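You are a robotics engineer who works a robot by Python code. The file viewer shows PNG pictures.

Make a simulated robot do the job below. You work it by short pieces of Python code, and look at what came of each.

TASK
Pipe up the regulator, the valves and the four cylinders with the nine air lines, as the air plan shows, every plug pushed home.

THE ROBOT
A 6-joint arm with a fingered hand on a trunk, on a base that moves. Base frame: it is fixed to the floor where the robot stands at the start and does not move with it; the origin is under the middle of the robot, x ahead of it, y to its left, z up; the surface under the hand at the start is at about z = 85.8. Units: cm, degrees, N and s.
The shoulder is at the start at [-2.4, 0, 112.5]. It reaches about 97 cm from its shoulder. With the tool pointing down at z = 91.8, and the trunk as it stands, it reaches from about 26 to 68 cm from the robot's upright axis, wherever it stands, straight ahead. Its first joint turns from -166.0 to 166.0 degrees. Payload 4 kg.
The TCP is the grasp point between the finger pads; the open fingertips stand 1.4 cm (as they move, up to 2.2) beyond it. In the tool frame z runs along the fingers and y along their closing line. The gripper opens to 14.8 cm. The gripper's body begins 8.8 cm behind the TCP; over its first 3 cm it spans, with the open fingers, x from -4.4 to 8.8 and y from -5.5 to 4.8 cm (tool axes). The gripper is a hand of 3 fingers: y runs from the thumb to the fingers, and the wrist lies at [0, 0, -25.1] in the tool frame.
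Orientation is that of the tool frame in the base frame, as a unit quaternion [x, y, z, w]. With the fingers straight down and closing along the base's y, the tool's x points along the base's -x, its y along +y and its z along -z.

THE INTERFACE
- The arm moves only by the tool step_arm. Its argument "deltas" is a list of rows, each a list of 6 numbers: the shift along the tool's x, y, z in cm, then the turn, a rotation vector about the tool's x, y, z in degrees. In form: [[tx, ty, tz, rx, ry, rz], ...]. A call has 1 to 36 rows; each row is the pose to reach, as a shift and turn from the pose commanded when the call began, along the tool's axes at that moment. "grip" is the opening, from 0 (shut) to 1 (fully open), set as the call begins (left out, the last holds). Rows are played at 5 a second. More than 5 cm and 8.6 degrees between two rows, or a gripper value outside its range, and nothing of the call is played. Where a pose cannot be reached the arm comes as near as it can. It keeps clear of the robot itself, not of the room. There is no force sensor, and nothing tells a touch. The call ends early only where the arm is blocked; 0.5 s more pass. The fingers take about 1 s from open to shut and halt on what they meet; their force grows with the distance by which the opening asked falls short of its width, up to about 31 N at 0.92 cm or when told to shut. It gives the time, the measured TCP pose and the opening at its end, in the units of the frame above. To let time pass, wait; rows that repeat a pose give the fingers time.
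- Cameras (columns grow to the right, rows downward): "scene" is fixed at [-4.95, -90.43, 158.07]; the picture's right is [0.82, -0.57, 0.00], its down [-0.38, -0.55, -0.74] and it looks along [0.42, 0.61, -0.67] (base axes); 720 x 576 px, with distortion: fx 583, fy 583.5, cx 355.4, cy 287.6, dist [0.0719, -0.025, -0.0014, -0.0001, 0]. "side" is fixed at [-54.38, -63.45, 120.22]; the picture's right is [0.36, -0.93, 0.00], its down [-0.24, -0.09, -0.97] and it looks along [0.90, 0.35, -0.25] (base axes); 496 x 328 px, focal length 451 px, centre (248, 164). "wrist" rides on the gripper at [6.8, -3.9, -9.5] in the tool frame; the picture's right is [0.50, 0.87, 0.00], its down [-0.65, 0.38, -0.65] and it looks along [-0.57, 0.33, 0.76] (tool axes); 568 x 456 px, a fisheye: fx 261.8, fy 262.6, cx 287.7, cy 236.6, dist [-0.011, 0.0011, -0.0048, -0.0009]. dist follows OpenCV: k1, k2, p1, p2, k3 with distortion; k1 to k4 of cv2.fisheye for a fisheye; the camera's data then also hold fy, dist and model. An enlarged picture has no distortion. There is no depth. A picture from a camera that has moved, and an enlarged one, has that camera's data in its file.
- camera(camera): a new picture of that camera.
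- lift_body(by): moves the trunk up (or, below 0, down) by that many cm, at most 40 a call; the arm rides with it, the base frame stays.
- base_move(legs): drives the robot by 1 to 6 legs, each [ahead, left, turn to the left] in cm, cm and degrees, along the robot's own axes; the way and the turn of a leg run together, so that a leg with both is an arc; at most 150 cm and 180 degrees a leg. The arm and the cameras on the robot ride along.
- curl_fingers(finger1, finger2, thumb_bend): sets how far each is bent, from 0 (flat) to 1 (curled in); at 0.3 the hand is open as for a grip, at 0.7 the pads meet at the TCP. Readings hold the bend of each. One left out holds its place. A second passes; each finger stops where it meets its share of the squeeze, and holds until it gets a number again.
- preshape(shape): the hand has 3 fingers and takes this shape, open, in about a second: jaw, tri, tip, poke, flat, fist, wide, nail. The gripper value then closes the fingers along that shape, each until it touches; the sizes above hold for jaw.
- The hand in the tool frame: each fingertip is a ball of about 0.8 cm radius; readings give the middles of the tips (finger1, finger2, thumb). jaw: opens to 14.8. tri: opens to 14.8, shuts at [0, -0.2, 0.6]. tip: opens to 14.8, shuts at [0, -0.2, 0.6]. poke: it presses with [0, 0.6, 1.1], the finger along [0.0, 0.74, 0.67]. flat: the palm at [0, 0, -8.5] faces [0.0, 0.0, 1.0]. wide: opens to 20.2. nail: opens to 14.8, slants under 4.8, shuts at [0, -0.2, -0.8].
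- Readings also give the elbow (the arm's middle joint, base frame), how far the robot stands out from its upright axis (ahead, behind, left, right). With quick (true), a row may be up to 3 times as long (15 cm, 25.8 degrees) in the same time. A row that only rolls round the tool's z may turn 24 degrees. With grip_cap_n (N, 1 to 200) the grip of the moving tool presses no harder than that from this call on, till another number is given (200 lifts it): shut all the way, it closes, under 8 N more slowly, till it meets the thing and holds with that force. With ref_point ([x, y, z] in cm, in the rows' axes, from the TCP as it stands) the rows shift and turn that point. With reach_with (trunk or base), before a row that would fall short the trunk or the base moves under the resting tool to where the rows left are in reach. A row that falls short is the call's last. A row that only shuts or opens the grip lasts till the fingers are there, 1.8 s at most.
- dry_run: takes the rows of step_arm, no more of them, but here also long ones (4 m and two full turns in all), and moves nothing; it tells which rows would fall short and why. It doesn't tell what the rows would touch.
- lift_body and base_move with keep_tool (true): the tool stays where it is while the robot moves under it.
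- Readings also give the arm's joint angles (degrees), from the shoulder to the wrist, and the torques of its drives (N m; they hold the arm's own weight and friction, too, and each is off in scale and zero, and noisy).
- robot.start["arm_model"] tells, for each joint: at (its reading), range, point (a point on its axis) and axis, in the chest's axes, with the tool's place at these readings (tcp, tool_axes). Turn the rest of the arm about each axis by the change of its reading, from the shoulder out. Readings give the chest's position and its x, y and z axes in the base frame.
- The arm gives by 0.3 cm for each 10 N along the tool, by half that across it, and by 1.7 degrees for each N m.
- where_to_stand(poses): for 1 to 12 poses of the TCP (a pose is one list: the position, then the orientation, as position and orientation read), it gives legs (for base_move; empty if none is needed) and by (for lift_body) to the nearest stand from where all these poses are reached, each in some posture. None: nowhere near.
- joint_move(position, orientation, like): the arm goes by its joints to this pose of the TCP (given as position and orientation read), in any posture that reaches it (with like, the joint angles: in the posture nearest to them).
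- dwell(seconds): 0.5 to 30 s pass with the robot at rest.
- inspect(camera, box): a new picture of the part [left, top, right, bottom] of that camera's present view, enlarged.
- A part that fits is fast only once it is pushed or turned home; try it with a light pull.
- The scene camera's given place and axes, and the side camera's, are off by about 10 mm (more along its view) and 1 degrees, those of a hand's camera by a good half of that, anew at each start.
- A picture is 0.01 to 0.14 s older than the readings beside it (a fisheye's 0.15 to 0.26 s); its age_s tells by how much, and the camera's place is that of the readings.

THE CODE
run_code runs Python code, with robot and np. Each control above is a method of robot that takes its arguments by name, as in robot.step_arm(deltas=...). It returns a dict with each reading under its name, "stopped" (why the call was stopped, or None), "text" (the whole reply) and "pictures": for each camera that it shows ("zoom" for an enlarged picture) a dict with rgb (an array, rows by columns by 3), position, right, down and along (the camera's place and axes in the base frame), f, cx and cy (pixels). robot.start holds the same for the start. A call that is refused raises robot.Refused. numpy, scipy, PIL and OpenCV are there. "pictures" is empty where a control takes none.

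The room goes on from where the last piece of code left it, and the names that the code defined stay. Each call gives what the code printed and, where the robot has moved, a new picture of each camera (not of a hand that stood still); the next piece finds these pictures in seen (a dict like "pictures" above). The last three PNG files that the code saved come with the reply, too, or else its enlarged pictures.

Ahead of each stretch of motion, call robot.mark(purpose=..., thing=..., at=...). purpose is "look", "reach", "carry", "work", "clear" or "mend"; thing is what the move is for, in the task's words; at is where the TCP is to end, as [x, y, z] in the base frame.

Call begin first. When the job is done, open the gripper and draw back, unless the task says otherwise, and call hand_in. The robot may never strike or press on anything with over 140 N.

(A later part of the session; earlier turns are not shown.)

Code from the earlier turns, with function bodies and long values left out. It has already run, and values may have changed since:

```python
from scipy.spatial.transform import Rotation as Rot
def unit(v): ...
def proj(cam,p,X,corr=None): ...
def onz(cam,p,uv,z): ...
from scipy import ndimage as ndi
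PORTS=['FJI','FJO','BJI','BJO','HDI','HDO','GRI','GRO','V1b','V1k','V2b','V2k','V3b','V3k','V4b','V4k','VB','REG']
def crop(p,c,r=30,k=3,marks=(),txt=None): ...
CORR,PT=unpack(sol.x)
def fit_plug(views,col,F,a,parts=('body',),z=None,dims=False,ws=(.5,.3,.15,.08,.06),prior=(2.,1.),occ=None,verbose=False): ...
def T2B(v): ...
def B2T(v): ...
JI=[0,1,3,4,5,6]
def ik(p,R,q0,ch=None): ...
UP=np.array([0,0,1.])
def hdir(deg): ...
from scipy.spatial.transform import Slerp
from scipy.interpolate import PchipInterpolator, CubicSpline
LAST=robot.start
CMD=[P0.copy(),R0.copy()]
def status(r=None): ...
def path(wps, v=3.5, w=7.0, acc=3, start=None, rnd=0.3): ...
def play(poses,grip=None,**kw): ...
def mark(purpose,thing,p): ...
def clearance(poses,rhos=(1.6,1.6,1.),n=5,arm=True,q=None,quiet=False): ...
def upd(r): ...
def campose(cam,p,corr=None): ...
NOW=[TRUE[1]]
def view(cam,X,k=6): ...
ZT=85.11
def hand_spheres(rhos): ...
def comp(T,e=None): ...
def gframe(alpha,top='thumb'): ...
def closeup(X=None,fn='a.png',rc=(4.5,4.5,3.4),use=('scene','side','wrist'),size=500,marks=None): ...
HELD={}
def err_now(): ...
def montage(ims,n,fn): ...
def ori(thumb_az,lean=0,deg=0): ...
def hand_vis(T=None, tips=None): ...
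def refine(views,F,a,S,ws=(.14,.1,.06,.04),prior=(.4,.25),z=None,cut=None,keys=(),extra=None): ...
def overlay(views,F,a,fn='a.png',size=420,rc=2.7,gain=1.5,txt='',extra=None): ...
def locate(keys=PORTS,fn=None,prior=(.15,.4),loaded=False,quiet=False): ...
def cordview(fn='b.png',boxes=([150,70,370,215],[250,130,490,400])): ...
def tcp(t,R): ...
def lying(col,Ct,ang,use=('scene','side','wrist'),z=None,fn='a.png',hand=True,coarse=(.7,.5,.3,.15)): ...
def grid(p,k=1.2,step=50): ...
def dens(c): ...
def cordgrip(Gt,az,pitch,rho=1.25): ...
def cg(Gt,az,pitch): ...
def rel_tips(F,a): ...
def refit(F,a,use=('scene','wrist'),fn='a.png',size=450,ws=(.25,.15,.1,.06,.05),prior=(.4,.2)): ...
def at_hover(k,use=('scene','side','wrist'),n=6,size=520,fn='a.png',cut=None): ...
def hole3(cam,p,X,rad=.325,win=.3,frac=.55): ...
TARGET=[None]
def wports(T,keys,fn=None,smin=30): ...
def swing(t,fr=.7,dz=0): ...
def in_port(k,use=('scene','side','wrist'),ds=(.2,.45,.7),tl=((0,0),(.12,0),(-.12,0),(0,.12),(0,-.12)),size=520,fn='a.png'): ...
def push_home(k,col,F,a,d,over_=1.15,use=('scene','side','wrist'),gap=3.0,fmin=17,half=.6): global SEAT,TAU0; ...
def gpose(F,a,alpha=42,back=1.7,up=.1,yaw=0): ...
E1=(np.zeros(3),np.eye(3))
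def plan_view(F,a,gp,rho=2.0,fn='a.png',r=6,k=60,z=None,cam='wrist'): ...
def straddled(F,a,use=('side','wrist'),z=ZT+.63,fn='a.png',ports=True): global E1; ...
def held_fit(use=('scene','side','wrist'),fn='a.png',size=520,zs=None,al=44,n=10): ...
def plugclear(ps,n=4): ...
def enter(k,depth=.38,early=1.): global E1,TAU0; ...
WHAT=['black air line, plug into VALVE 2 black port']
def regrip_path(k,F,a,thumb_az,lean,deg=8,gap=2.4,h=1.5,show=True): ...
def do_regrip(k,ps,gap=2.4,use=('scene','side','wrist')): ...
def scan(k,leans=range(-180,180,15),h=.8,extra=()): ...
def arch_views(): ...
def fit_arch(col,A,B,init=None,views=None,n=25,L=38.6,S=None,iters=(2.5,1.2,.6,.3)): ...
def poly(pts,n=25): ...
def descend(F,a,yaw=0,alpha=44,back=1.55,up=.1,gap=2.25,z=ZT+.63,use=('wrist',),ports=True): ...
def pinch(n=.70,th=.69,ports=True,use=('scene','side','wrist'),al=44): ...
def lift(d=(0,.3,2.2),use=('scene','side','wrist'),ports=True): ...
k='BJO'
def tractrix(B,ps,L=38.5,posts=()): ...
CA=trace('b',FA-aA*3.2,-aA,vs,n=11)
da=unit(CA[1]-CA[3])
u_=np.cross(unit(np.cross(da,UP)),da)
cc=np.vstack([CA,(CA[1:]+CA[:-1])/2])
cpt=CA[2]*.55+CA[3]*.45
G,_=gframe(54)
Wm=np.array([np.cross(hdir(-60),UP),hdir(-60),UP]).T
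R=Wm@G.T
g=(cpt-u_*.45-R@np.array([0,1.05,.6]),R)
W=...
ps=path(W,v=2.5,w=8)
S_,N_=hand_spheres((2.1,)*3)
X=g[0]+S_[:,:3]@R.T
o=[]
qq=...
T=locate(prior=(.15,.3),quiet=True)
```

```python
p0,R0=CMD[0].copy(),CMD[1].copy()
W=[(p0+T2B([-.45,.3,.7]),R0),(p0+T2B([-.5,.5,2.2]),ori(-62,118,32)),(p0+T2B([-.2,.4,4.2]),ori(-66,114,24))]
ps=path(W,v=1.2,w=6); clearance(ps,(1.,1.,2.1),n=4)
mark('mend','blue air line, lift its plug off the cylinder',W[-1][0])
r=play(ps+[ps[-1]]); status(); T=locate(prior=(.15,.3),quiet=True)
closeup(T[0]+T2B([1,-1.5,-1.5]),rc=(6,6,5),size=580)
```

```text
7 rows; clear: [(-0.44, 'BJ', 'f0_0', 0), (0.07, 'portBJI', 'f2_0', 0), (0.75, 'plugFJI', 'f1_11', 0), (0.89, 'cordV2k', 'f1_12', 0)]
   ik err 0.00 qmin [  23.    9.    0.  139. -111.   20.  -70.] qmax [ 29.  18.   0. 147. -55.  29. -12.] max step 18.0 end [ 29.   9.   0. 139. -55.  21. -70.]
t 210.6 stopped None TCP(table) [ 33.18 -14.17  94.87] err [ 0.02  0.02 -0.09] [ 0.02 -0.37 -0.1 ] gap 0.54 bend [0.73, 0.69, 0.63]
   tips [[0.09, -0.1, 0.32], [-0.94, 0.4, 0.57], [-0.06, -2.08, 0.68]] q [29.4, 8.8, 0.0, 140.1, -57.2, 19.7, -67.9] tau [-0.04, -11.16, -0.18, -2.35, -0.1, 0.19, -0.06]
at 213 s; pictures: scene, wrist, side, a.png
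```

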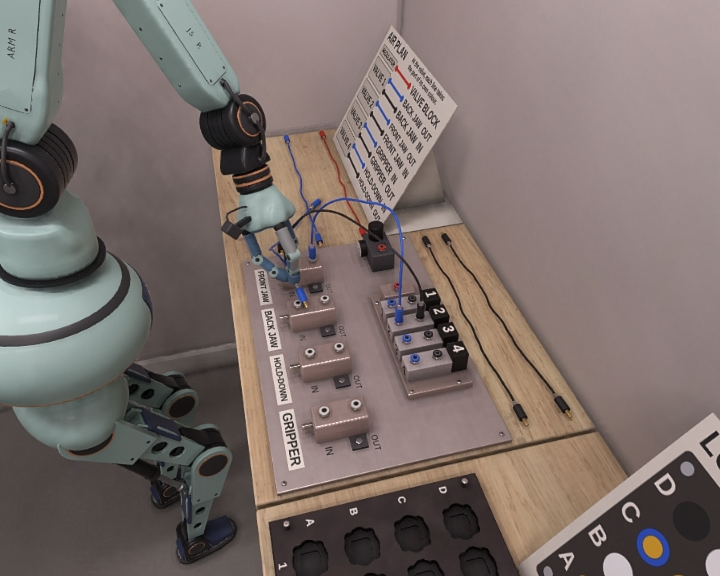

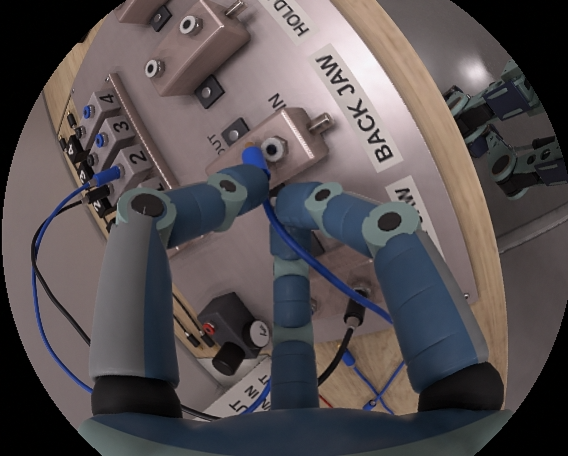

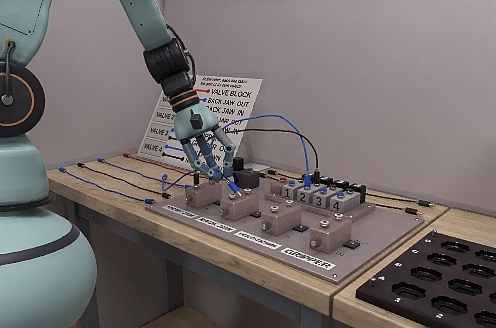

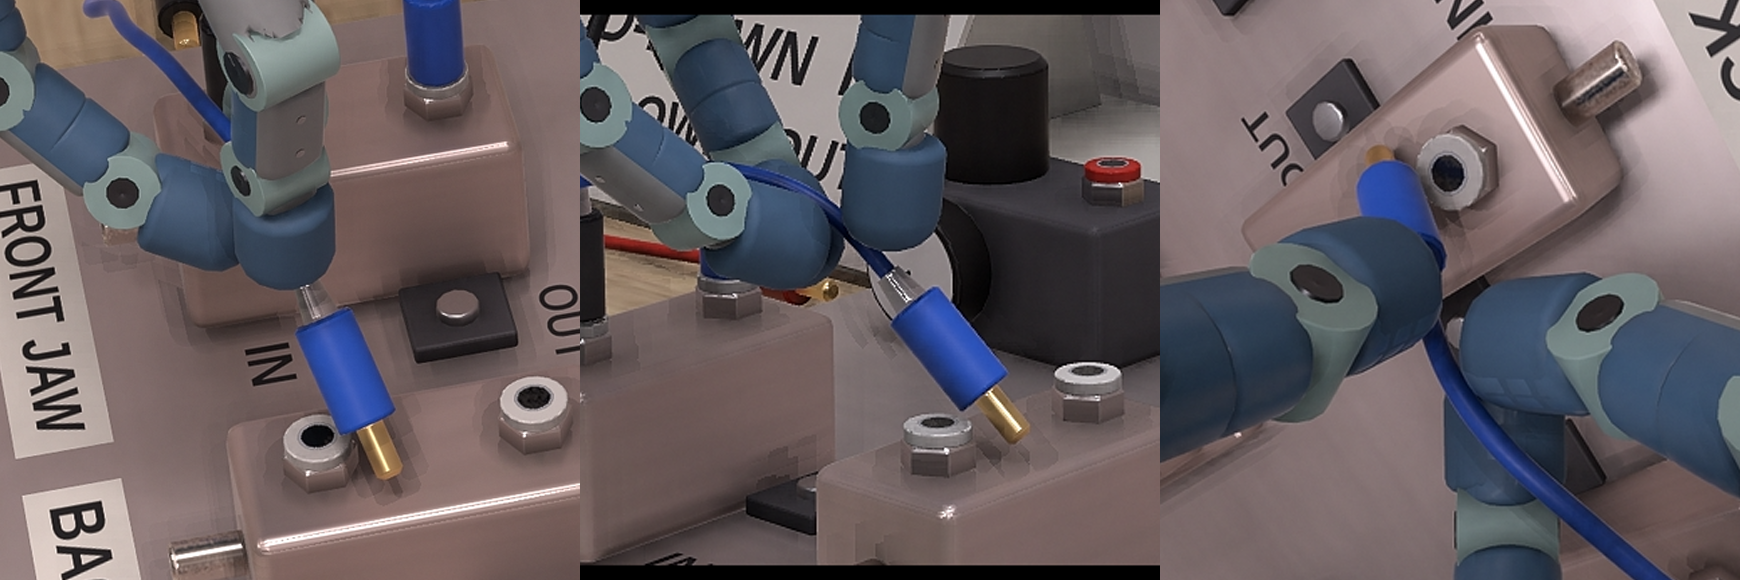

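```python
p0,R0=CMD[0].copy(),CMD[1].copy()
W=[(p0+T2B([.3,-.2,1.8]),ori(-67,113,20)),(T2B([36,-16,98.8]),ori(-68,112,8))]
ps=path(W,v=1.4,w=5,acc=2); clearance(ps,(1.,1.,1.),n=4)
mark('carry','blue air line to BACK JAW OUT',W[-1][0])
r=play(ps+[ps[-1]]*2,grip=0,grip_cap_n=7.5); status(); T=locate(prior=(.15,.3),quiet=True)
closeup(T[0]+T2B([.5,-1,-3.5]),rc=(6,6,5),size=580)
```

```text
7 rows; clear: [(2.3, 'cordV2k', 'f1_9', 0), (3.6, 'plugFJI', 'f1_7', 0), (3.65, 'portBJI', 'f2_0', 0), (3.69, 'BJ', 'f0_0', 0)]
   ik err 0.00 qmin [  29.    6.    0.  124.  -52.   21. -129.] qmax [ 41.  10.   0. 139.  -2.  35. -73.] max step 16.0 end [  41.   10.    0.  124.   -2.   35. -129.]
t 214.6 stopped None TCP(table) [ 35.93 -15.81  98.75] err [-0.07  0.19 -0.05] [ 0.01 -0.41  0.19] gap 0.02 bend [0.71, 0.69, 0.7]
   tips [[0.43, 0.02, 0.71], [-0.46, 0.44, 0.81], [0.03, -0.88, 0.77]] q [40.6, 9.5, 0.0, 124.7, -1.7, 34.4, -129.8] tau [-0.04, -13.43, -0.36, -3.62, -0.12, -0.22, 0.04]
at 215 s; pictures: scene, wrist, side, a.png
```

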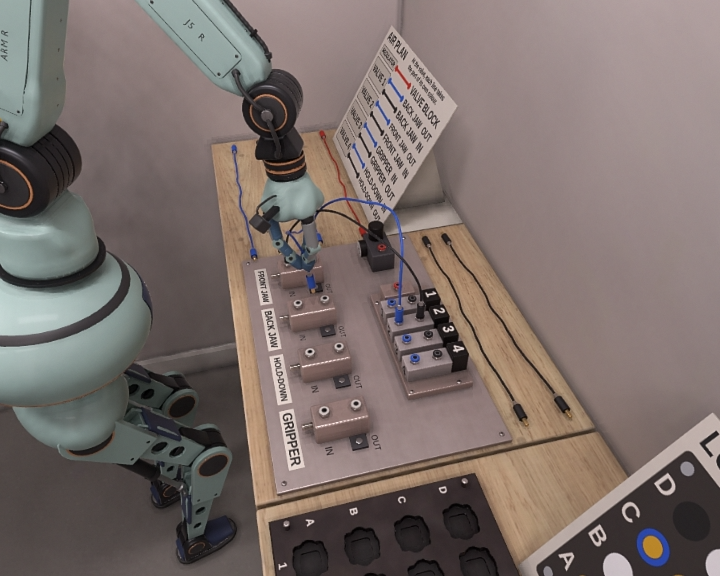

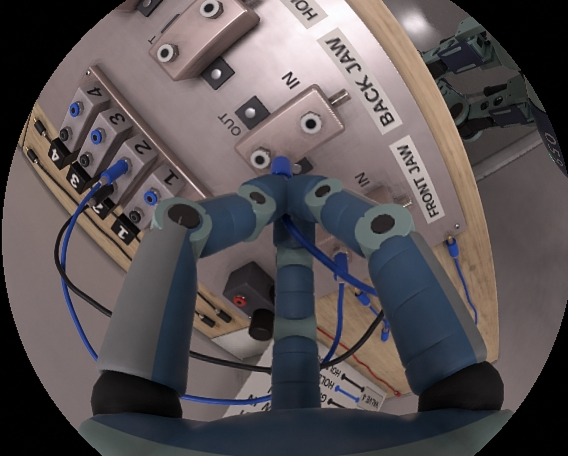

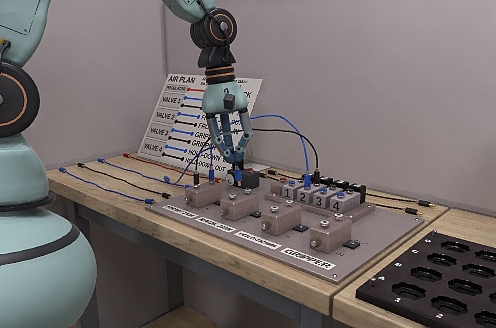

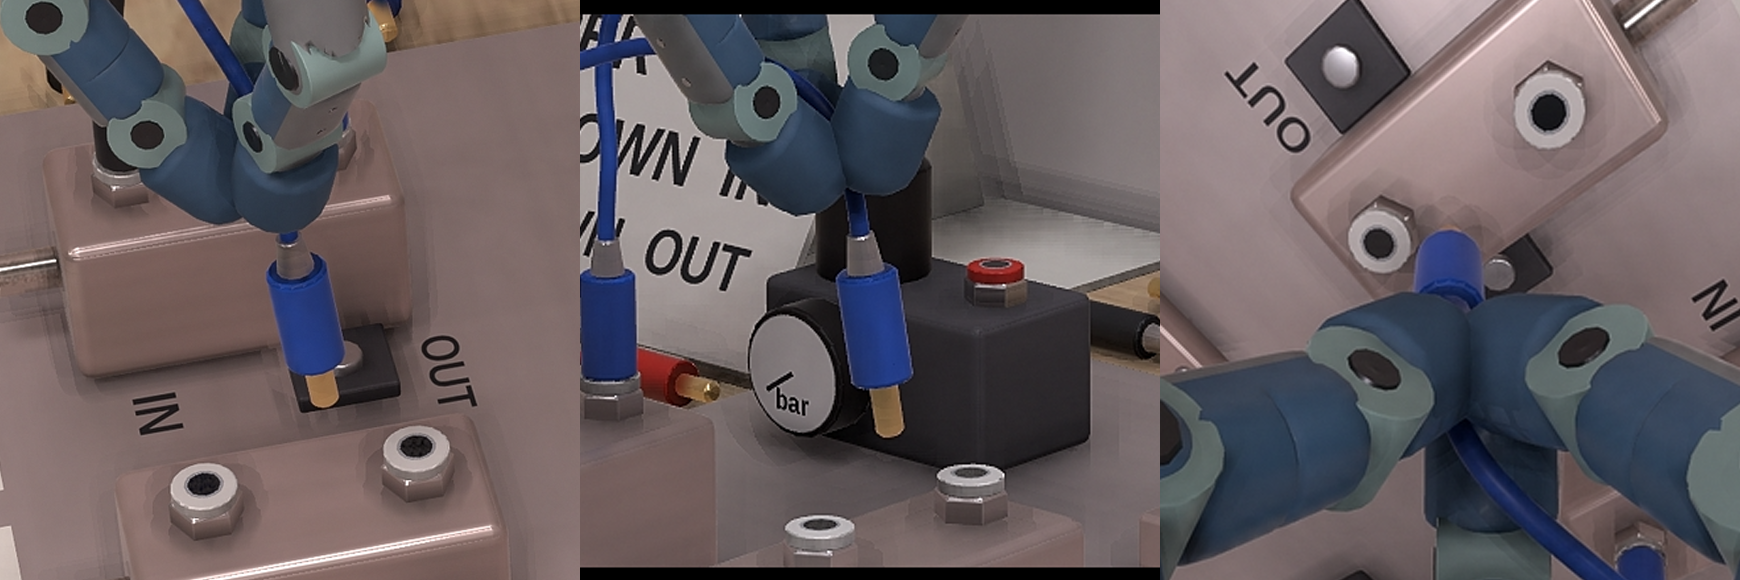

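```python
def hang_fit(col,use=('scene','side','wrist'),ds=(4.2,5.,5.8),fn='a.png',size=480,k=None,keep=False):
    T=NOW[0]; c=T[0]+T[1]@(np.array([0,0,4.3]) if not keep else HELD['F']-HELD['a']*1.2); views=[(cam,view(cam,c,6 if cam!='wrist' else 5)) for cam in use]; S=hand_vis(); rs=[]
    inits=[(HELD['F'],HELD['a'])] if keep else [(np.array([0,0,.6])+unit(np.array([tx,ty,1.]))*d,unit(np.array([tx,ty,1.]))) for d in ds for tx,ty in((0,0),(0,-.2))]
    for F0,a0 in inits:
        for pre in((0,1) if keep else (1,)):
            F1,a1=T[0]+T[1]@F0,T[1]@a0
            if pre: F1,a1,inf=fit_plug([v for v in views if v[0]!='wrist'],col,F1,a1,ws=(.7,.5,.3,.15) if not keep else (.3,.15))
            F1,a1,inf=refine(views,F1,a1,S,ws=(.18,.12,.07,.05)); rs.append((inf['score'],F1,a1,inf['n']))
    rs.sort(key=lambda t:-t[0])
    for s_,F1,a1,nn in rs[:2]: print('  %.0f'%s_,nn,'tip',B2T(F1+a1*1.19-(PT[k] if k else 0)).round(2),'axis',B2T(a1).round(3),'F',((F1-T[0])@T[1]).round(2),(a1@T[1]).round(2))
    sc,F,a,_=rs[0]; HELD.update(F=(F-T[0])@T[1],a=a@T[1],Fw=F,aw=a,score=sc); overlay(views,F,a,fn,size,rc=3.4,gain=1.4,extra=PT[k][None] if k else None); return F,a
def upright_at(k,h,R=None):
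    R=CMD[1] if R is None else R; aw=R@HELD['a']; rv=np.cross(aw,-UP); rv=rv/max(np.linalg.norm(rv),1e-9)*np.arccos(np.clip(-aw[2],-1,1)); R=Rot.from_rotvec(rv).as_matrix()@R
    return PT[k]+[0,0,h+1.19]-R@HELD['F'],R
F,a=hang_fit('b',k=k)
g=comp(upright_at(k,.7),(err_now()[0],np.eye(3))); ps=path([g],v=1.3,w=4); clearance(ps,(1.,1.,1.),n=4)
if HELD['score']>100:
    r=play(ps+[g,g]); TARGET[0]=k; T=locate(prior=(.15,.3)); F,a=hang_fit('b',k=k,keep=True,fn='b.png')
```

```text
180 [62, 24, 4, 62, 31, 12, 33, 9, 0] tip [-1.78  0.63  1.12] axis [ 0.09  -0.094 -0.992] F [-0.46 -0.42  5.68] [-0.04  0.02  1.  ]
  177 [61, 24, 5, 62, 31, 12, 35, 9, 0] tip [-1.76  0.65  1.11] axis [ 0.097 -0.085 -0.992] F [-0.47 -0.41  5.69] [-0.05  0.03  1.  ]
6 rows; clear: [(2.78, 'cordV2k', 'f1_8', 5), (4.95, 'cordV2b', 'f1_10', 5), (6.14, 'portBJO', 'f1_0', 5), (6.45, 'portBJI', 'f0_0', 1)]
   ik err 0.00 qmin [  41.   10.    0.  114.   -2.   35. -137.] qmax [  43.   16.    0.  124.    4.   45. -130.] max step 3.0 end [  43.   16.    0.  114.    4.   45. -137.]
   target hole 0.59 [275.6 296.2] 
located by 10 ports: true-cmd [-0.    0.13  0.02] [0.01 0.17 0.15] res 2.5
  192 [61, 22, 2, 62, 31, 12, 35, 9, 0] tip [-0.08 -0.09  0.71] axis [-0.007 -0.016 -1.   ] F [-0.41 -0.5   5.7 ] [-0.03  0.01  1.  ]
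  191 [62, 22, 2, 62, 31, 12, 35, 9, 0] tip [-0.09 -0.09  0.71] axis [-0.011 -0.018 -1.   ] F [-0.41 -0.5   5.7 ] [-0.03  0.01  1.  ]
at 216 s; pictures: scene, wrist, side, a.png, b.png
```

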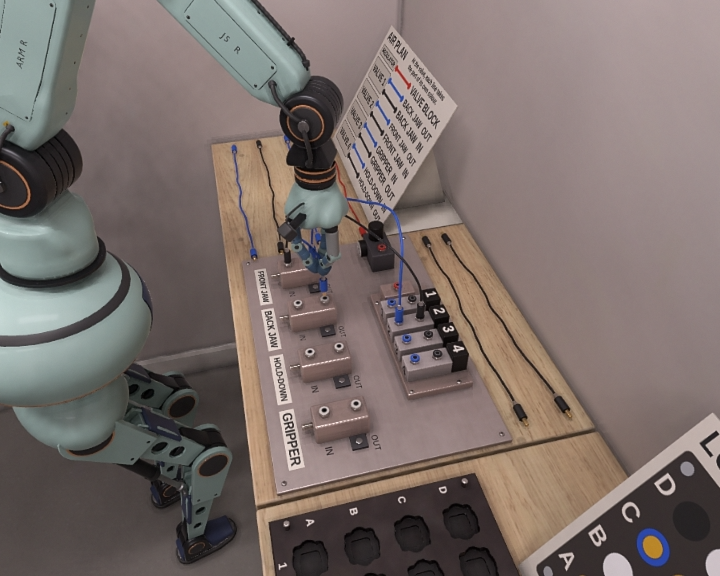

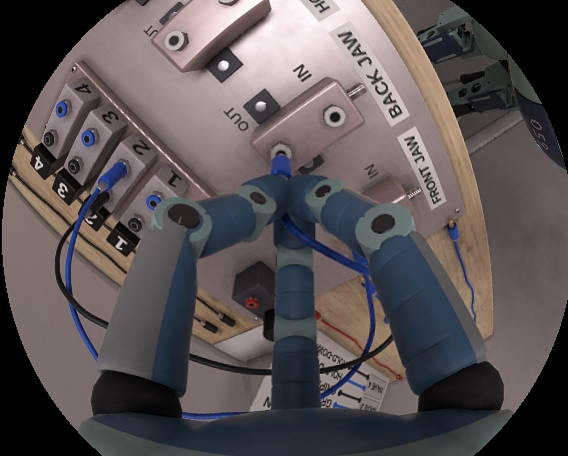

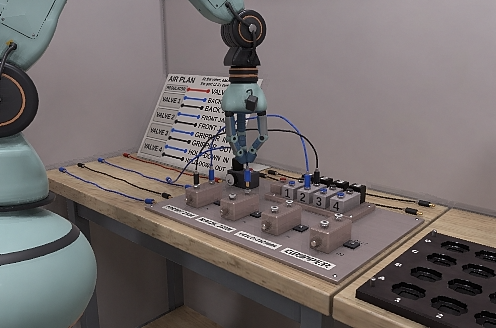

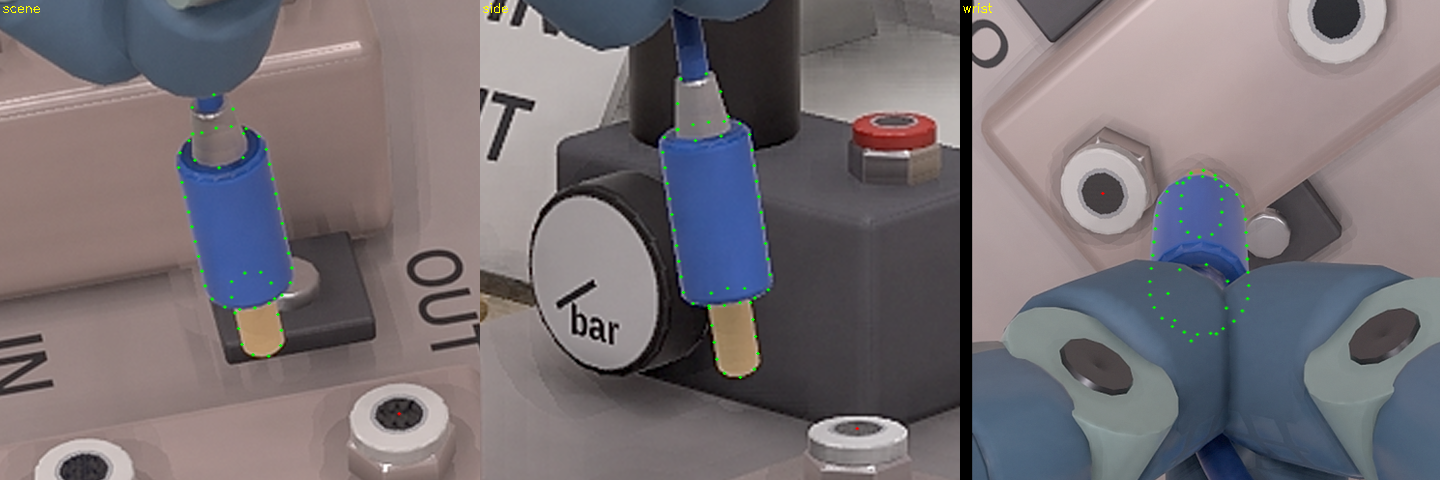

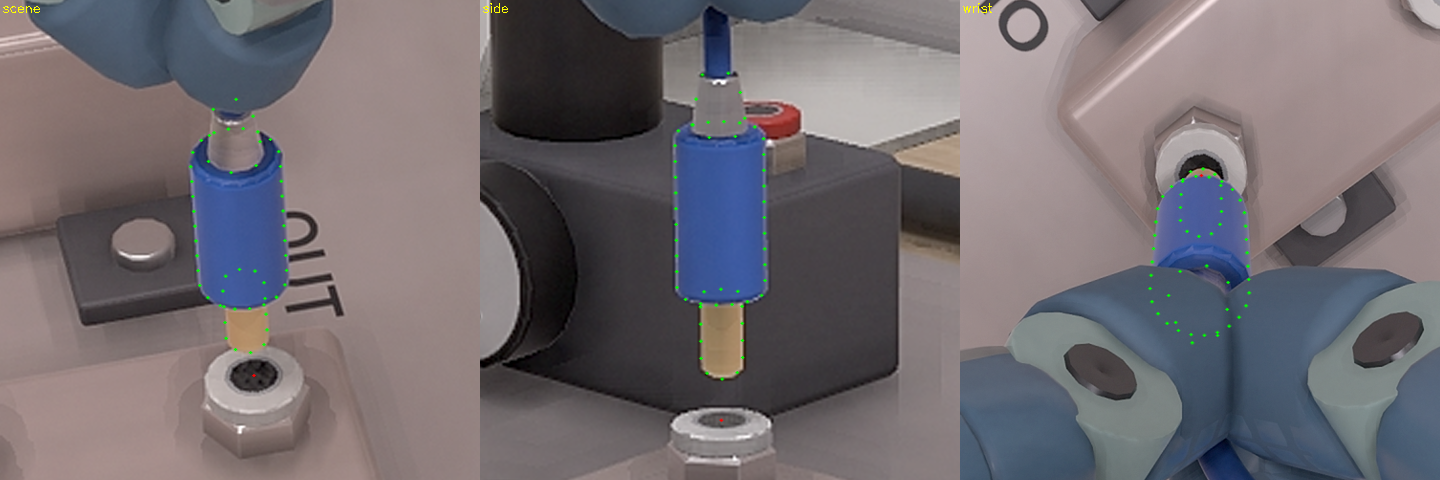

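```python
WHAT[0]='blue air line, plug into BACK JAW OUT'
enter(k,depth=.48); F,a=in_port(k,ds=(.25,.45),tl=((0,0),(.1,0),(-.1,0),(0,.1),(0,-.1)),size=500)
```

```text
tips [[0.43, 0.02, 0.71], [-0.41, 0.4, 0.88], [0.03, -0.88, 0.77]] force [-0.1  0.5  4.3]
  167 [61, 4, 1, 62, 14, 12, 33, 0, 0] tip-port [-0.01 -0.01 -0.3 ] axis [-0.005  0.034 -0.999]
  167 [61, 4, 1, 62, 14, 12, 33, 0, 0] tip-port [-0.01 -0.01 -0.3 ] axis [-0.005  0.034 -0.999]
  164 [61, 4, 0, 62, 14, 12, 32, 0, 0] tip-port [-0.01 -0.03 -0.31] axis [-0.003  0.025 -1.   ]
at 218 s; pictures: scene, wrist, side, a.png
```

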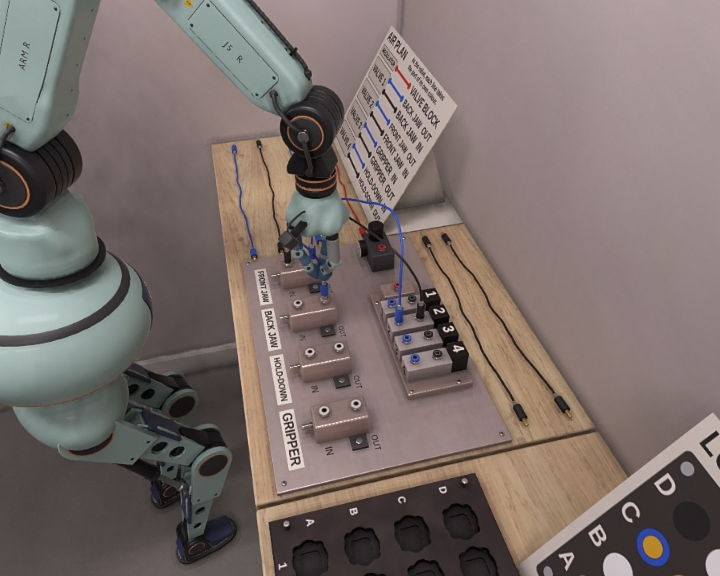

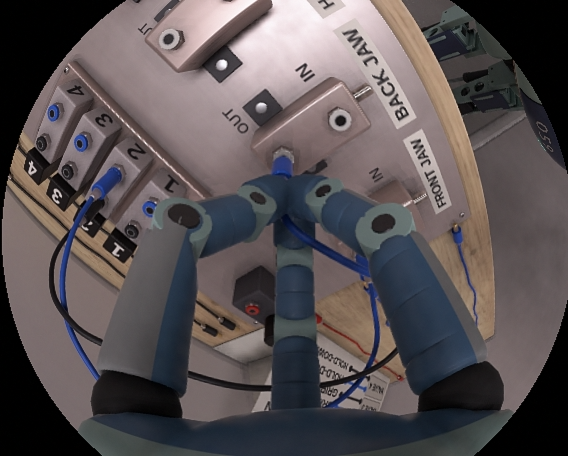

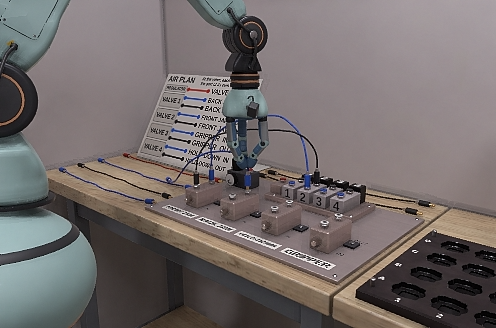

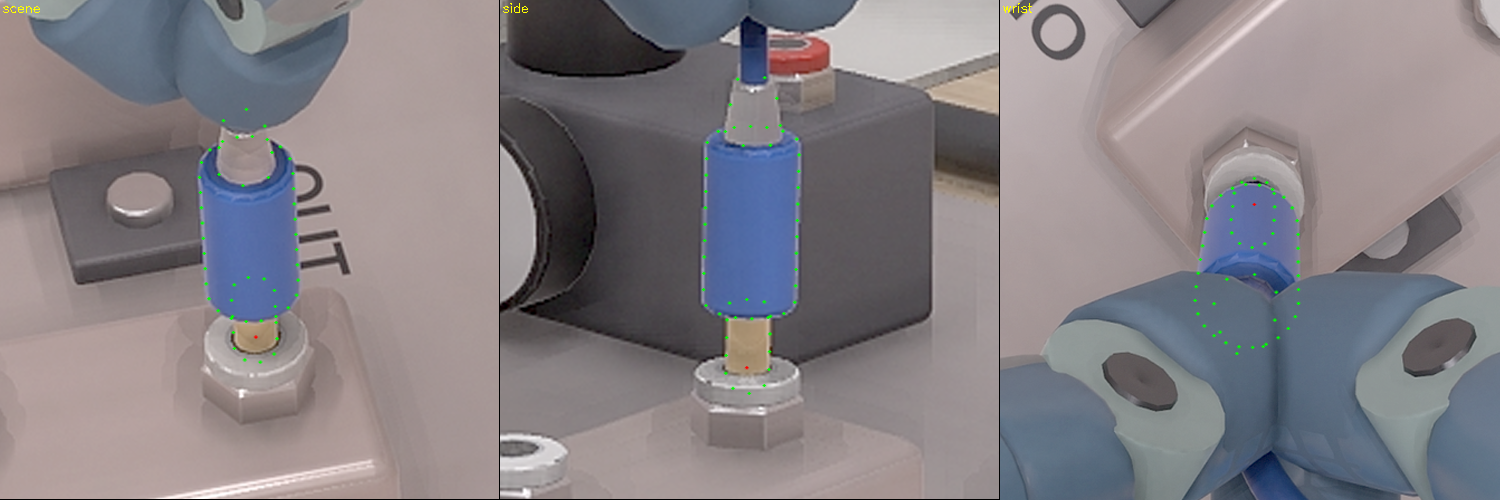

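```python
def slide_down(k,F,a,gap=2.3,h=1.55,R=None,lean=(0,0),use=('scene','side','wrist')):
    R=CMD[1].copy() if R is None else R; c=PT[k]+[0,0,F[2]-PT[k][2]+h]+T2B([lean[0],lean[1],0]); g=(c-R[:,2]*.6-E1[0]*[1,1,.5],R)
    s0=((CMD[0]*[.4,.4,1]+g[0]*[.6,.6,0]),CMD[1].copy()); ps=[s0]+path([g],v=1.5,w=6,acc=1.5,start=s0); clearance(ps,(.8+gap/2,)*3,n=3)
    r=play(ps+[g,g],grip=gap/14.8,grip_cap_n=200); T=locate(prior=(.15,.3),quiet=True); F,a=in_port(k,use=use,size=480,ds=(.3,),tl=((0,0),(.15,0),(-.15,0),(0,.15),(0,-.15)))
    d=(F-a*1.5)-(T[0]+T[1][:,2]*.6); print('   hand off the barrel by',B2T(d).round(2)); return F,a,d
F,a,d=slide_down(k,F,a,lean=(-.08,.15))
```

```text
5 rows; clear: [(1.83, 'portBJO', 'f1_0', 4), (1.99, 'cordV2k', 'f1_9', 0), (2.28, 'portBJI', 'f0_0', 4)]
   ik err 0.00 qmin [  43.   18.    0.  114.    5.   39. -139.] qmax [  44.   22.    0.  115.    6.   43. -138.] max step 2.0 end [  43.   22.    0.  115.    6.   39. -139.]
  130 [48, 3, 5, 45, 14, 12, 63, 0, 4] tip-port [ 0.04  0.02 -0.26] axis [ 0.117 -0.149 -0.982]
  92 [46, 4, 5, 45, 13, 12, 61, 0, 4] tip-port [-0.03 -0.   -0.31] axis [ 0.069 -0.174 -0.982]
  69 [43, 1, 3, 52, 10, 9, 31, 0, 0] tip-port [-0.08  0.38 -0.07] axis [ 0.077  0.149 -0.986]
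   hand off the barrel by [-0.19  0.38 -0.08]
at 220 s; pictures: scene, wrist, side, a.png
```

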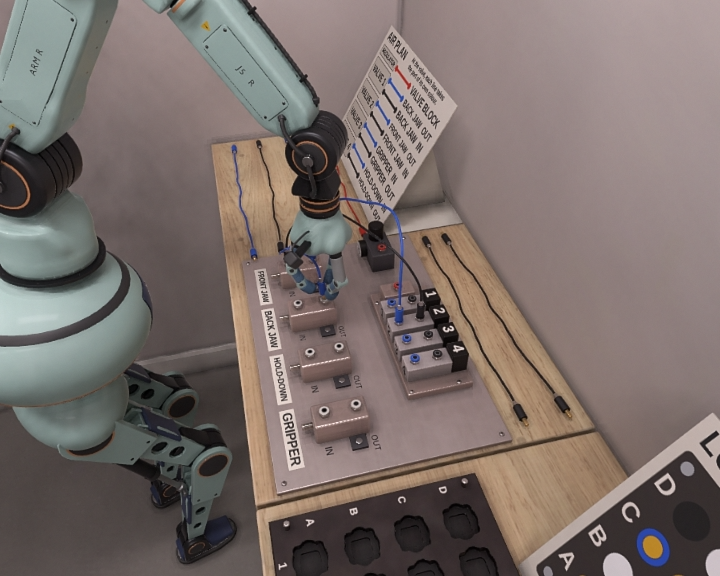

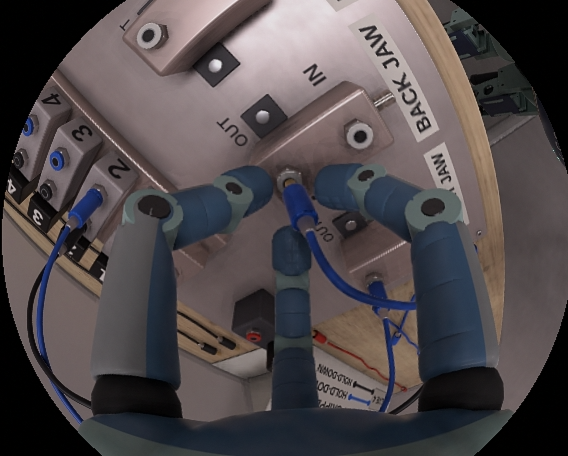

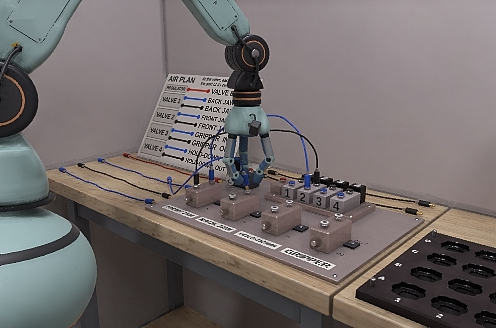

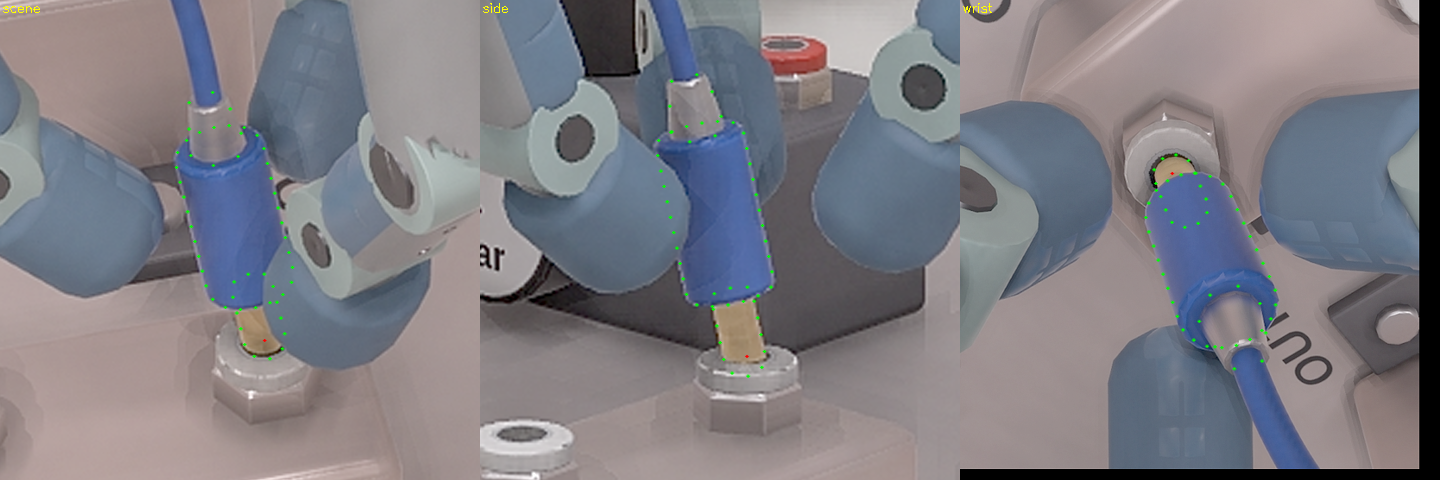

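```python
F,a=push_home(k,'b',F,a,d,over_=1.15,gap=2.6); cordview('b.png',boxes=([100,120,290,235],[220,160,400,340]))
```

```text
held [[1.14, 0.72, 0.73], [-1.24, 0.71, 0.67], [0.04, -0.99, 0.75]]
   push force [-0.5 -4.2 18.8] tips [[0.95, 0.58, 0.39], [-1.09, 0.32, 0.44], [0.02, -0.77, 0.41]]
BJO face - port [-0.02  0.01 -0.  ] axis [ 0.008 -0.046 -0.999] [49, 0, 6, 62, 0, 12, 62, 0, 3] score 136
at 225 s; pictures: scene, wrist, side, a.png, b.png
```

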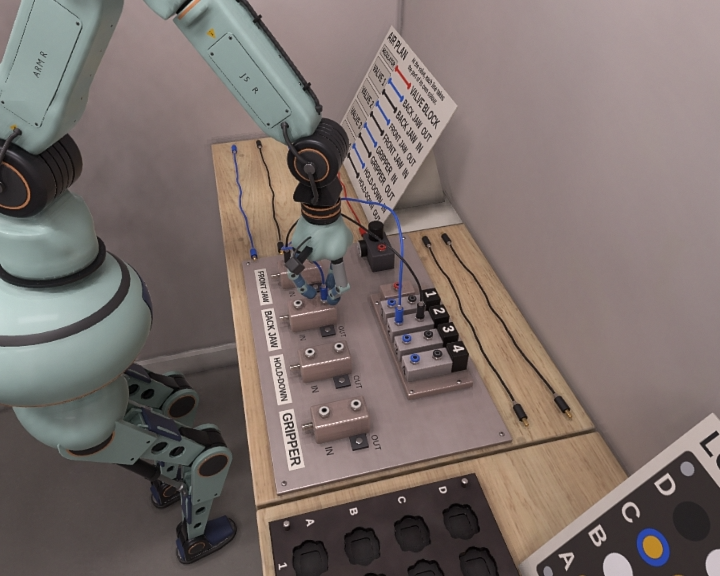

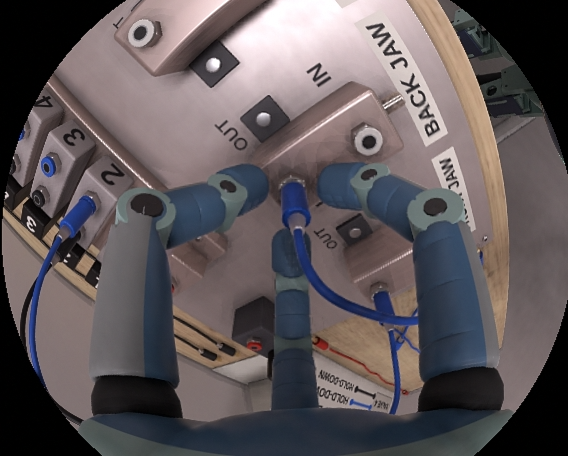

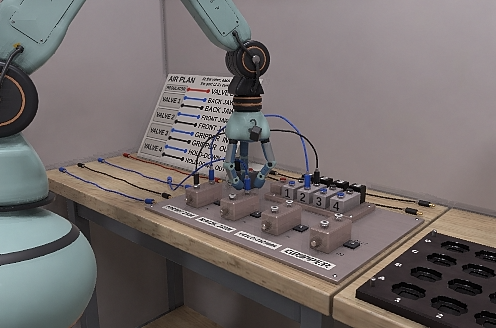

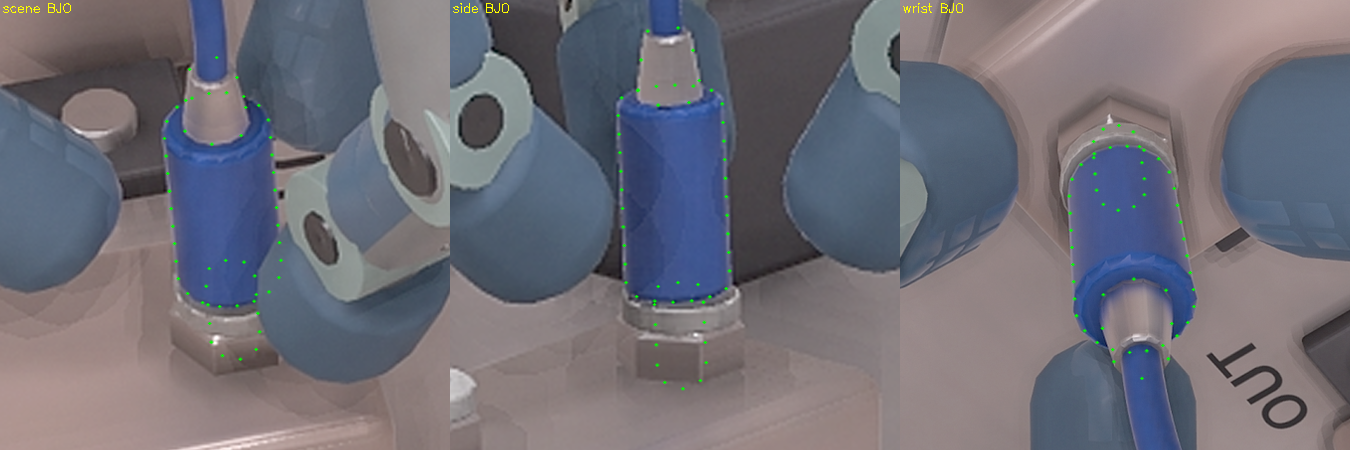

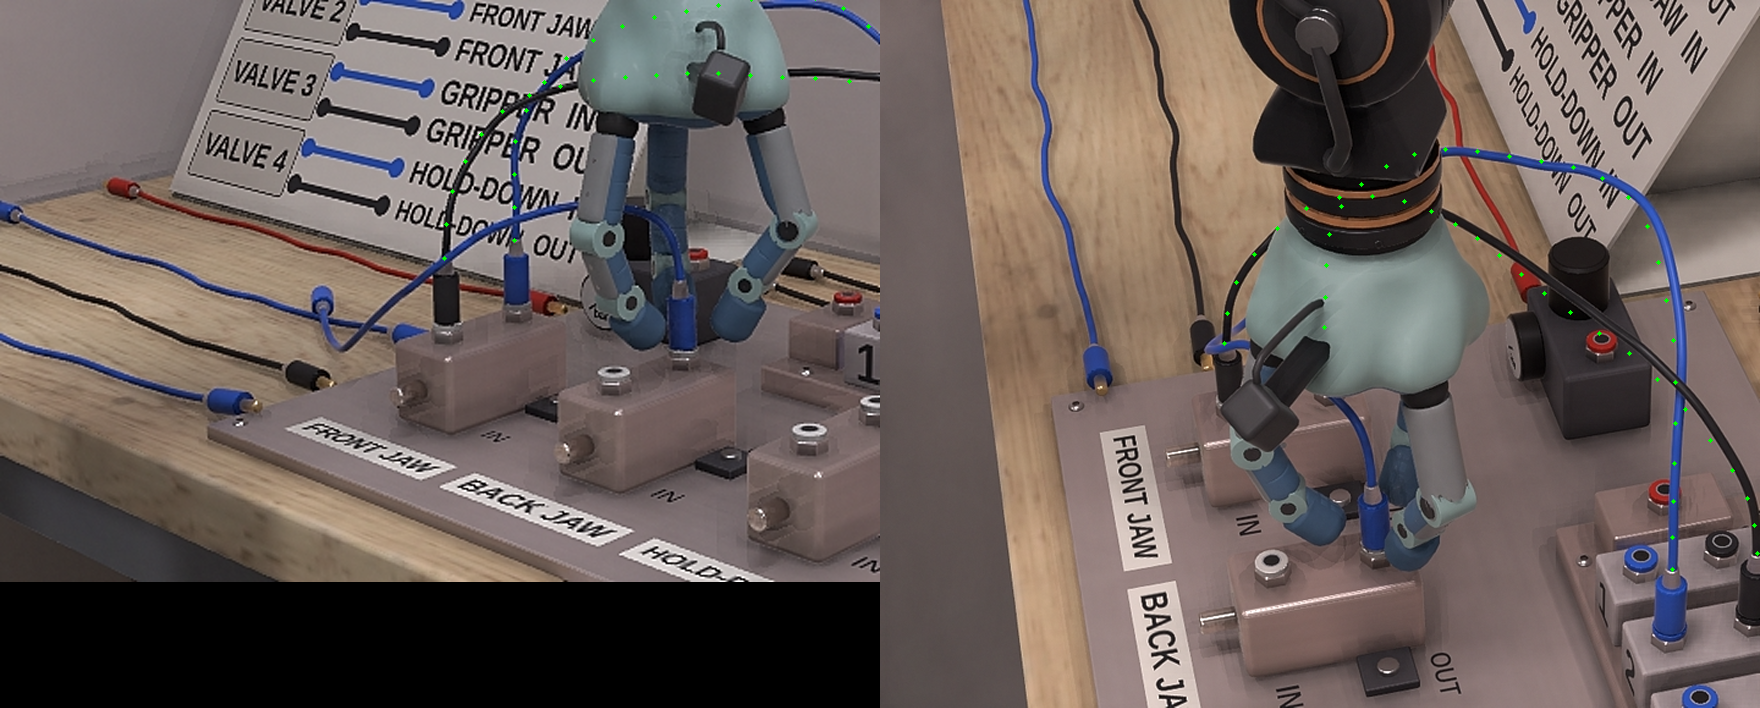

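```python
def seats(keys,cam='side',fn='a.png',rc=1.3,size=300,n=6):
    ims=[]
    for k_ in keys:
        X=PT[k_]; p=view(cam,X,6); o,Rc=campose(cam,p); r=rc*p['f']/((X-o)@Rc)[2]; pp={**p,'rgb':np.clip(255*(p['rgb']/255.)**(1/1.4),0,255).astype(np.uint8)}
        ims.append(crop(pp,proj(cam,p,X)[0],r=r,k=size/2/r,txt=k_))
    montage(ims,n,fn)
seats(['FJI','FJO','BJO','V2b','V2k'],size=350); print({k_:round(PT[k_][2],2) for k_ in PORTS})
```

```text
{'FJI': np.float64(90.94), 'FJO': np.float64(90.94), 'BJI': np.float64(90.93), 'BJO': np.float64(90.94), 'HDI': np.float64(90.93), 'HDO': np.float64(90.94), 'GRI': np.float64(90.94), 'GRO': np.float64(90.94), 'V1b': np.float64(91.05), 'V1k': np.float64(91.05), 'V2b': np.float64(91.05), 'V2k': np.float64(91.05), 'V3b': np.float64(91.05), 'V3k': np.float64(91.05), 'V4b': np.float64(91.05), 'V4k': np.float64(91.05), 'VB': np.float64(90.45), 'REG': np.float64(90.85)}
at 225 s; pictures: a.png
```

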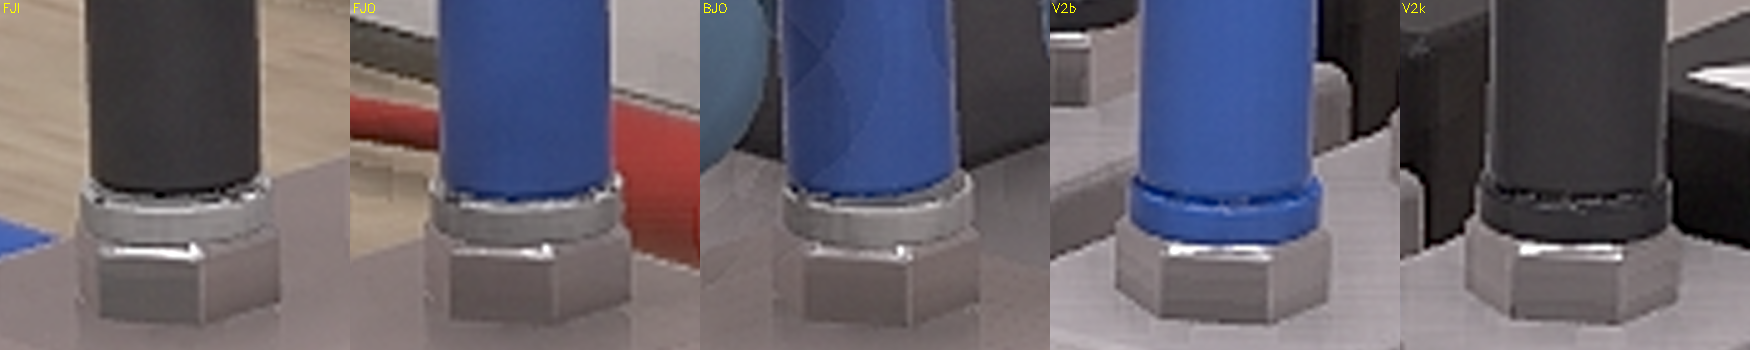

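```python
def path(wps,v=3.5,w=7.0,acc=3,start=None,wr=None):
    W=[start or (CMD[0],CMD[1])]+list(wps); wr=wr or w
    def rd(rv): rv=np.atleast_2d(np.degrees(rv)); n=np.linalg.norm(rv,axis=1); return np.where(np.linalg.norm(rv[:,:2],axis=1)<1e-3*n+1e-9,n/wr,n/w)
    d=[max(np.linalg.norm(b[0]-a[0])/v,rd(Rot.from_matrix(a[1].T@b[1]).as_rotvec())[0],1e-3) for a,b in zip(W,W[1:])]
    s=np.r_[0,np.cumsum(d)]; Pi=PchipInterpolator(s,B2T(np.array([x[0] for x in W]))); Ri=Slerp(s,Rot.from_matrix([x[1] for x in W]))
    ss=np.linspace(0,s[-1],900); P=T2B(Pi(ss)); Rr=Ri(ss); r=rd((Rr[:-1].inv()*Rr[1:]).as_rotvec()); nr=np.degrees((Rr[:-1].inv()*Rr[1:]).magnitude())
    if wr!=w:
        slow=(r>nr/wr*1.01).astype(float); slow=ndi.maximum_filter1d(slow,int(900/s[-1]*1.0)+1); r=np.where(slow>0,nr/w,r)
    dl=np.maximum(np.linalg.norm(np.diff(P,axis=0),axis=1)/v,r); L=np.r_[0,np.cumsum(dl+1e-9)]
    T=L[-1]+acc if L[-1]>acc else 2*np.sqrt(L[-1]*acc); n=max(1,int(np.ceil(T))); ta=min(acc,T/2); vm=L[-1]/(T-ta); t=np.arange(1,n+1)/n*T
    l=np.where(t<ta,.5*vm*t**2/ta,np.where(t>T-ta,L[-1]-.5*vm*(T-t)**2/ta,vm*(t-ta/2))); sx=np.clip(np.interp(l,L,ss),0,s[-1]); sx[-1]=s[-1]
    return [(T2B(Pi(x)),Ri(x).as_matrix()) for x in sx]
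p=view('side',T2B([40,13,86]),6); uv=proj('side',p,T2B([40,13,85.8]))[0]
best=None
for X,Y in((38,11),(40,13),(42,15),(39,13.5),(41,12.5)):
    try:
        F1,a1,inf=fit_plug([('side',p)],'b',T2B([X,Y,ZT+.65]),hdir(50),z=ZT+.65,ws=(1.,.7,.4,.2)); F1,a1,inf=refine([('side',p)],F1,a1,None,z=ZT+.65); print(B2T(F1).round(2),B2T(a1).round(2),'%.0f'%inf['score'])
        if best is None or inf['score']>best[0]: best=(inf['score'],F1,a1)
    except Exception as e: print(e)
_,FB,aB=best; overlay([('side',p)],FB,aB,'a.png',600,rc=7)
```

```text
[39.96 13.35 85.76] [ 0.69  0.72 -0.  ] 8
[39.7  13.37 85.77] [-0.2   0.98  0.  ] 21
[43.02 16.87 85.76] [ 0.57  0.82 -0.  ] 22
[39.78 12.79 85.76] [ 0.03 -1.   -0.  ] 31
[40.81 12.26 85.76] [ 0.61  0.79 -0.  ] 14
at 225 s; pictures: a.png
```

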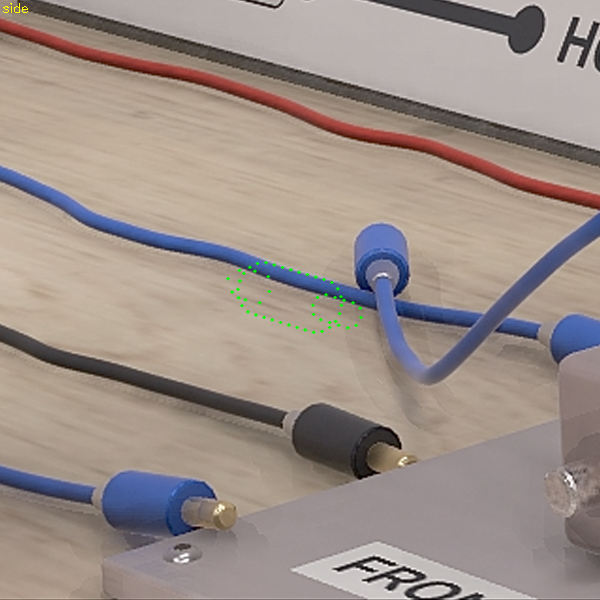

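```python
o,Rc=campose('side',p); r_=7*p['f']/((FB-o)@Rc)[2]; c0=proj('side',p,FB-aB*.8)[0]; uv=c0+(np.array([383,270])-300)*r_/300
Xr=onz('side',p,uv,ZT+.65).reshape(3); print(B2T(Xr).round(2)); best=None
for az in(35,45,55):
    F1,a1,inf=refine([('side',p)],Xr+hdir(az)*2.4,hdir(az),None,z=ZT+.65,ws=(.25,.15,.08)); print(B2T(F1).round(2),B2T(a1).round(2),'%.0f'%inf['score'])
    if best is None or inf['score']>best[0]: best=(inf['score'],F1,a1)
_,FB,aB=best; overlay([('side',p)],FB,aB,'a.png',400,rc=3)
def lever_pose(F,a,rt=4.67,z=None,x=.98,over=.15,hf=.95):
    z=ZT if z is None else z; a=unit(a*[1,1,0]); th=np.array([*(F+a*x)[:2],z+1.47-over]); al=np.degrees(np.arccos((1.47-over-hf)/(rt+.5)))
    G,_=gframe(al); R=np.array([np.cross(a,UP),a,UP]).T@G.T; return th-R@np.array([0,-rt,.6]),R
gp=lever_pose(FB,aB); hov=(gp[0]+[0,0,2.6],gp[1]); az=np.degrees(np.arctan2(B2T(aB)[1],B2T(aB)[0])); p0=CMD[0].copy()
W=[(p0+T2B([0,-.2,3.3]),CMD[1].copy()),(p0+T2B([-1.5,-.3,8]),ori(-75)),(T2B([30.5,-12,103.5]),ori(-130)),(T2B([28.5,-3,103.5]),ori(-190)),(T2B([33.5,6,99]),ori(-250)),(hov[0]+T2B([-1.2,-1.2,3]),ori(az+10)),hov]
ps=path(W,v=3.8,w=8,wr=18); clearance(ps,(2.1,)*3,n=5); clearance(ps[3:],(2.1,)*3,n=4,arm=False)
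print([round(float(np.degrees(Rot.from_matrix(a_[1].T@b_[1]).magnitude()))) for a_,b_ in zip(ps,ps[1:])])
```

```text
[42.58 14.07 85.76]
[44.17 15.2  85.75] [ 0.81  0.59 -0.  ] 19
[43.83 15.74 85.75] [ 0.61  0.79 -0.01] 48
[43.79 15.76 85.75] [ 0.59  0.81 -0.01] 50
21 rows; clear: [(0.63, 'plugBJO', 'f1_0', 0), (1.53, 'portBJO', 'f1_0', 0), (1.91, 'portBJI', 'f0_0', 0), (1.98, 'cordV2k', 'f1_8', 2), (2.0, 'BJ', 'f1_0', 0)]
   ik err 0.00 qmin [   5.   -7.    0.  114.    1.   28. -139.] qmax [ 47.  25.   0. 135.   8.  48. 136.] max step 24.0 end [  5.  25.   0. 116.   7.  28. 136.]
18 rows; clear: [(2.71, 'table', 'f0_0', 17), (3.86, 'cordV2k', 'f1_7', 0), (5.2, 'plugBJO', 'f1_0', 0), (5.39, 'cordV2b', 'f1_8', 0)]
[0, 3, 6, 8, 18, 18, 18, 18, 18, 18, 18, 18, 17, 17, 14, 15, 8, 6, 4, 1]
at 225 s; pictures: a.png
```

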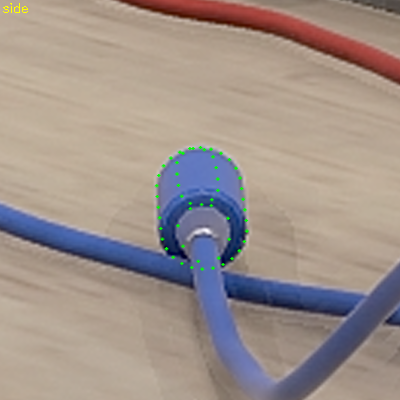

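```python
mark('reach','blue air line, its second plug',gp[0])
try:
    r=play(ps+[hov],grip=2.4/14.8)
except robot.Refused as e: print('refused',e); r=None
if r:
    r=upd(robot.curl_fingers(thumb_bend=.49)); status(); T=locate(prior=(.15,.3))
    FB,aB=lying('b',B2T(FB-aB*1.2)[:2],54,use=('scene','side','wrist'))
```

```text
refused row 6 steps farther than a row can; nothing moved
at 225 s; pictures: scene, wrist, side
```

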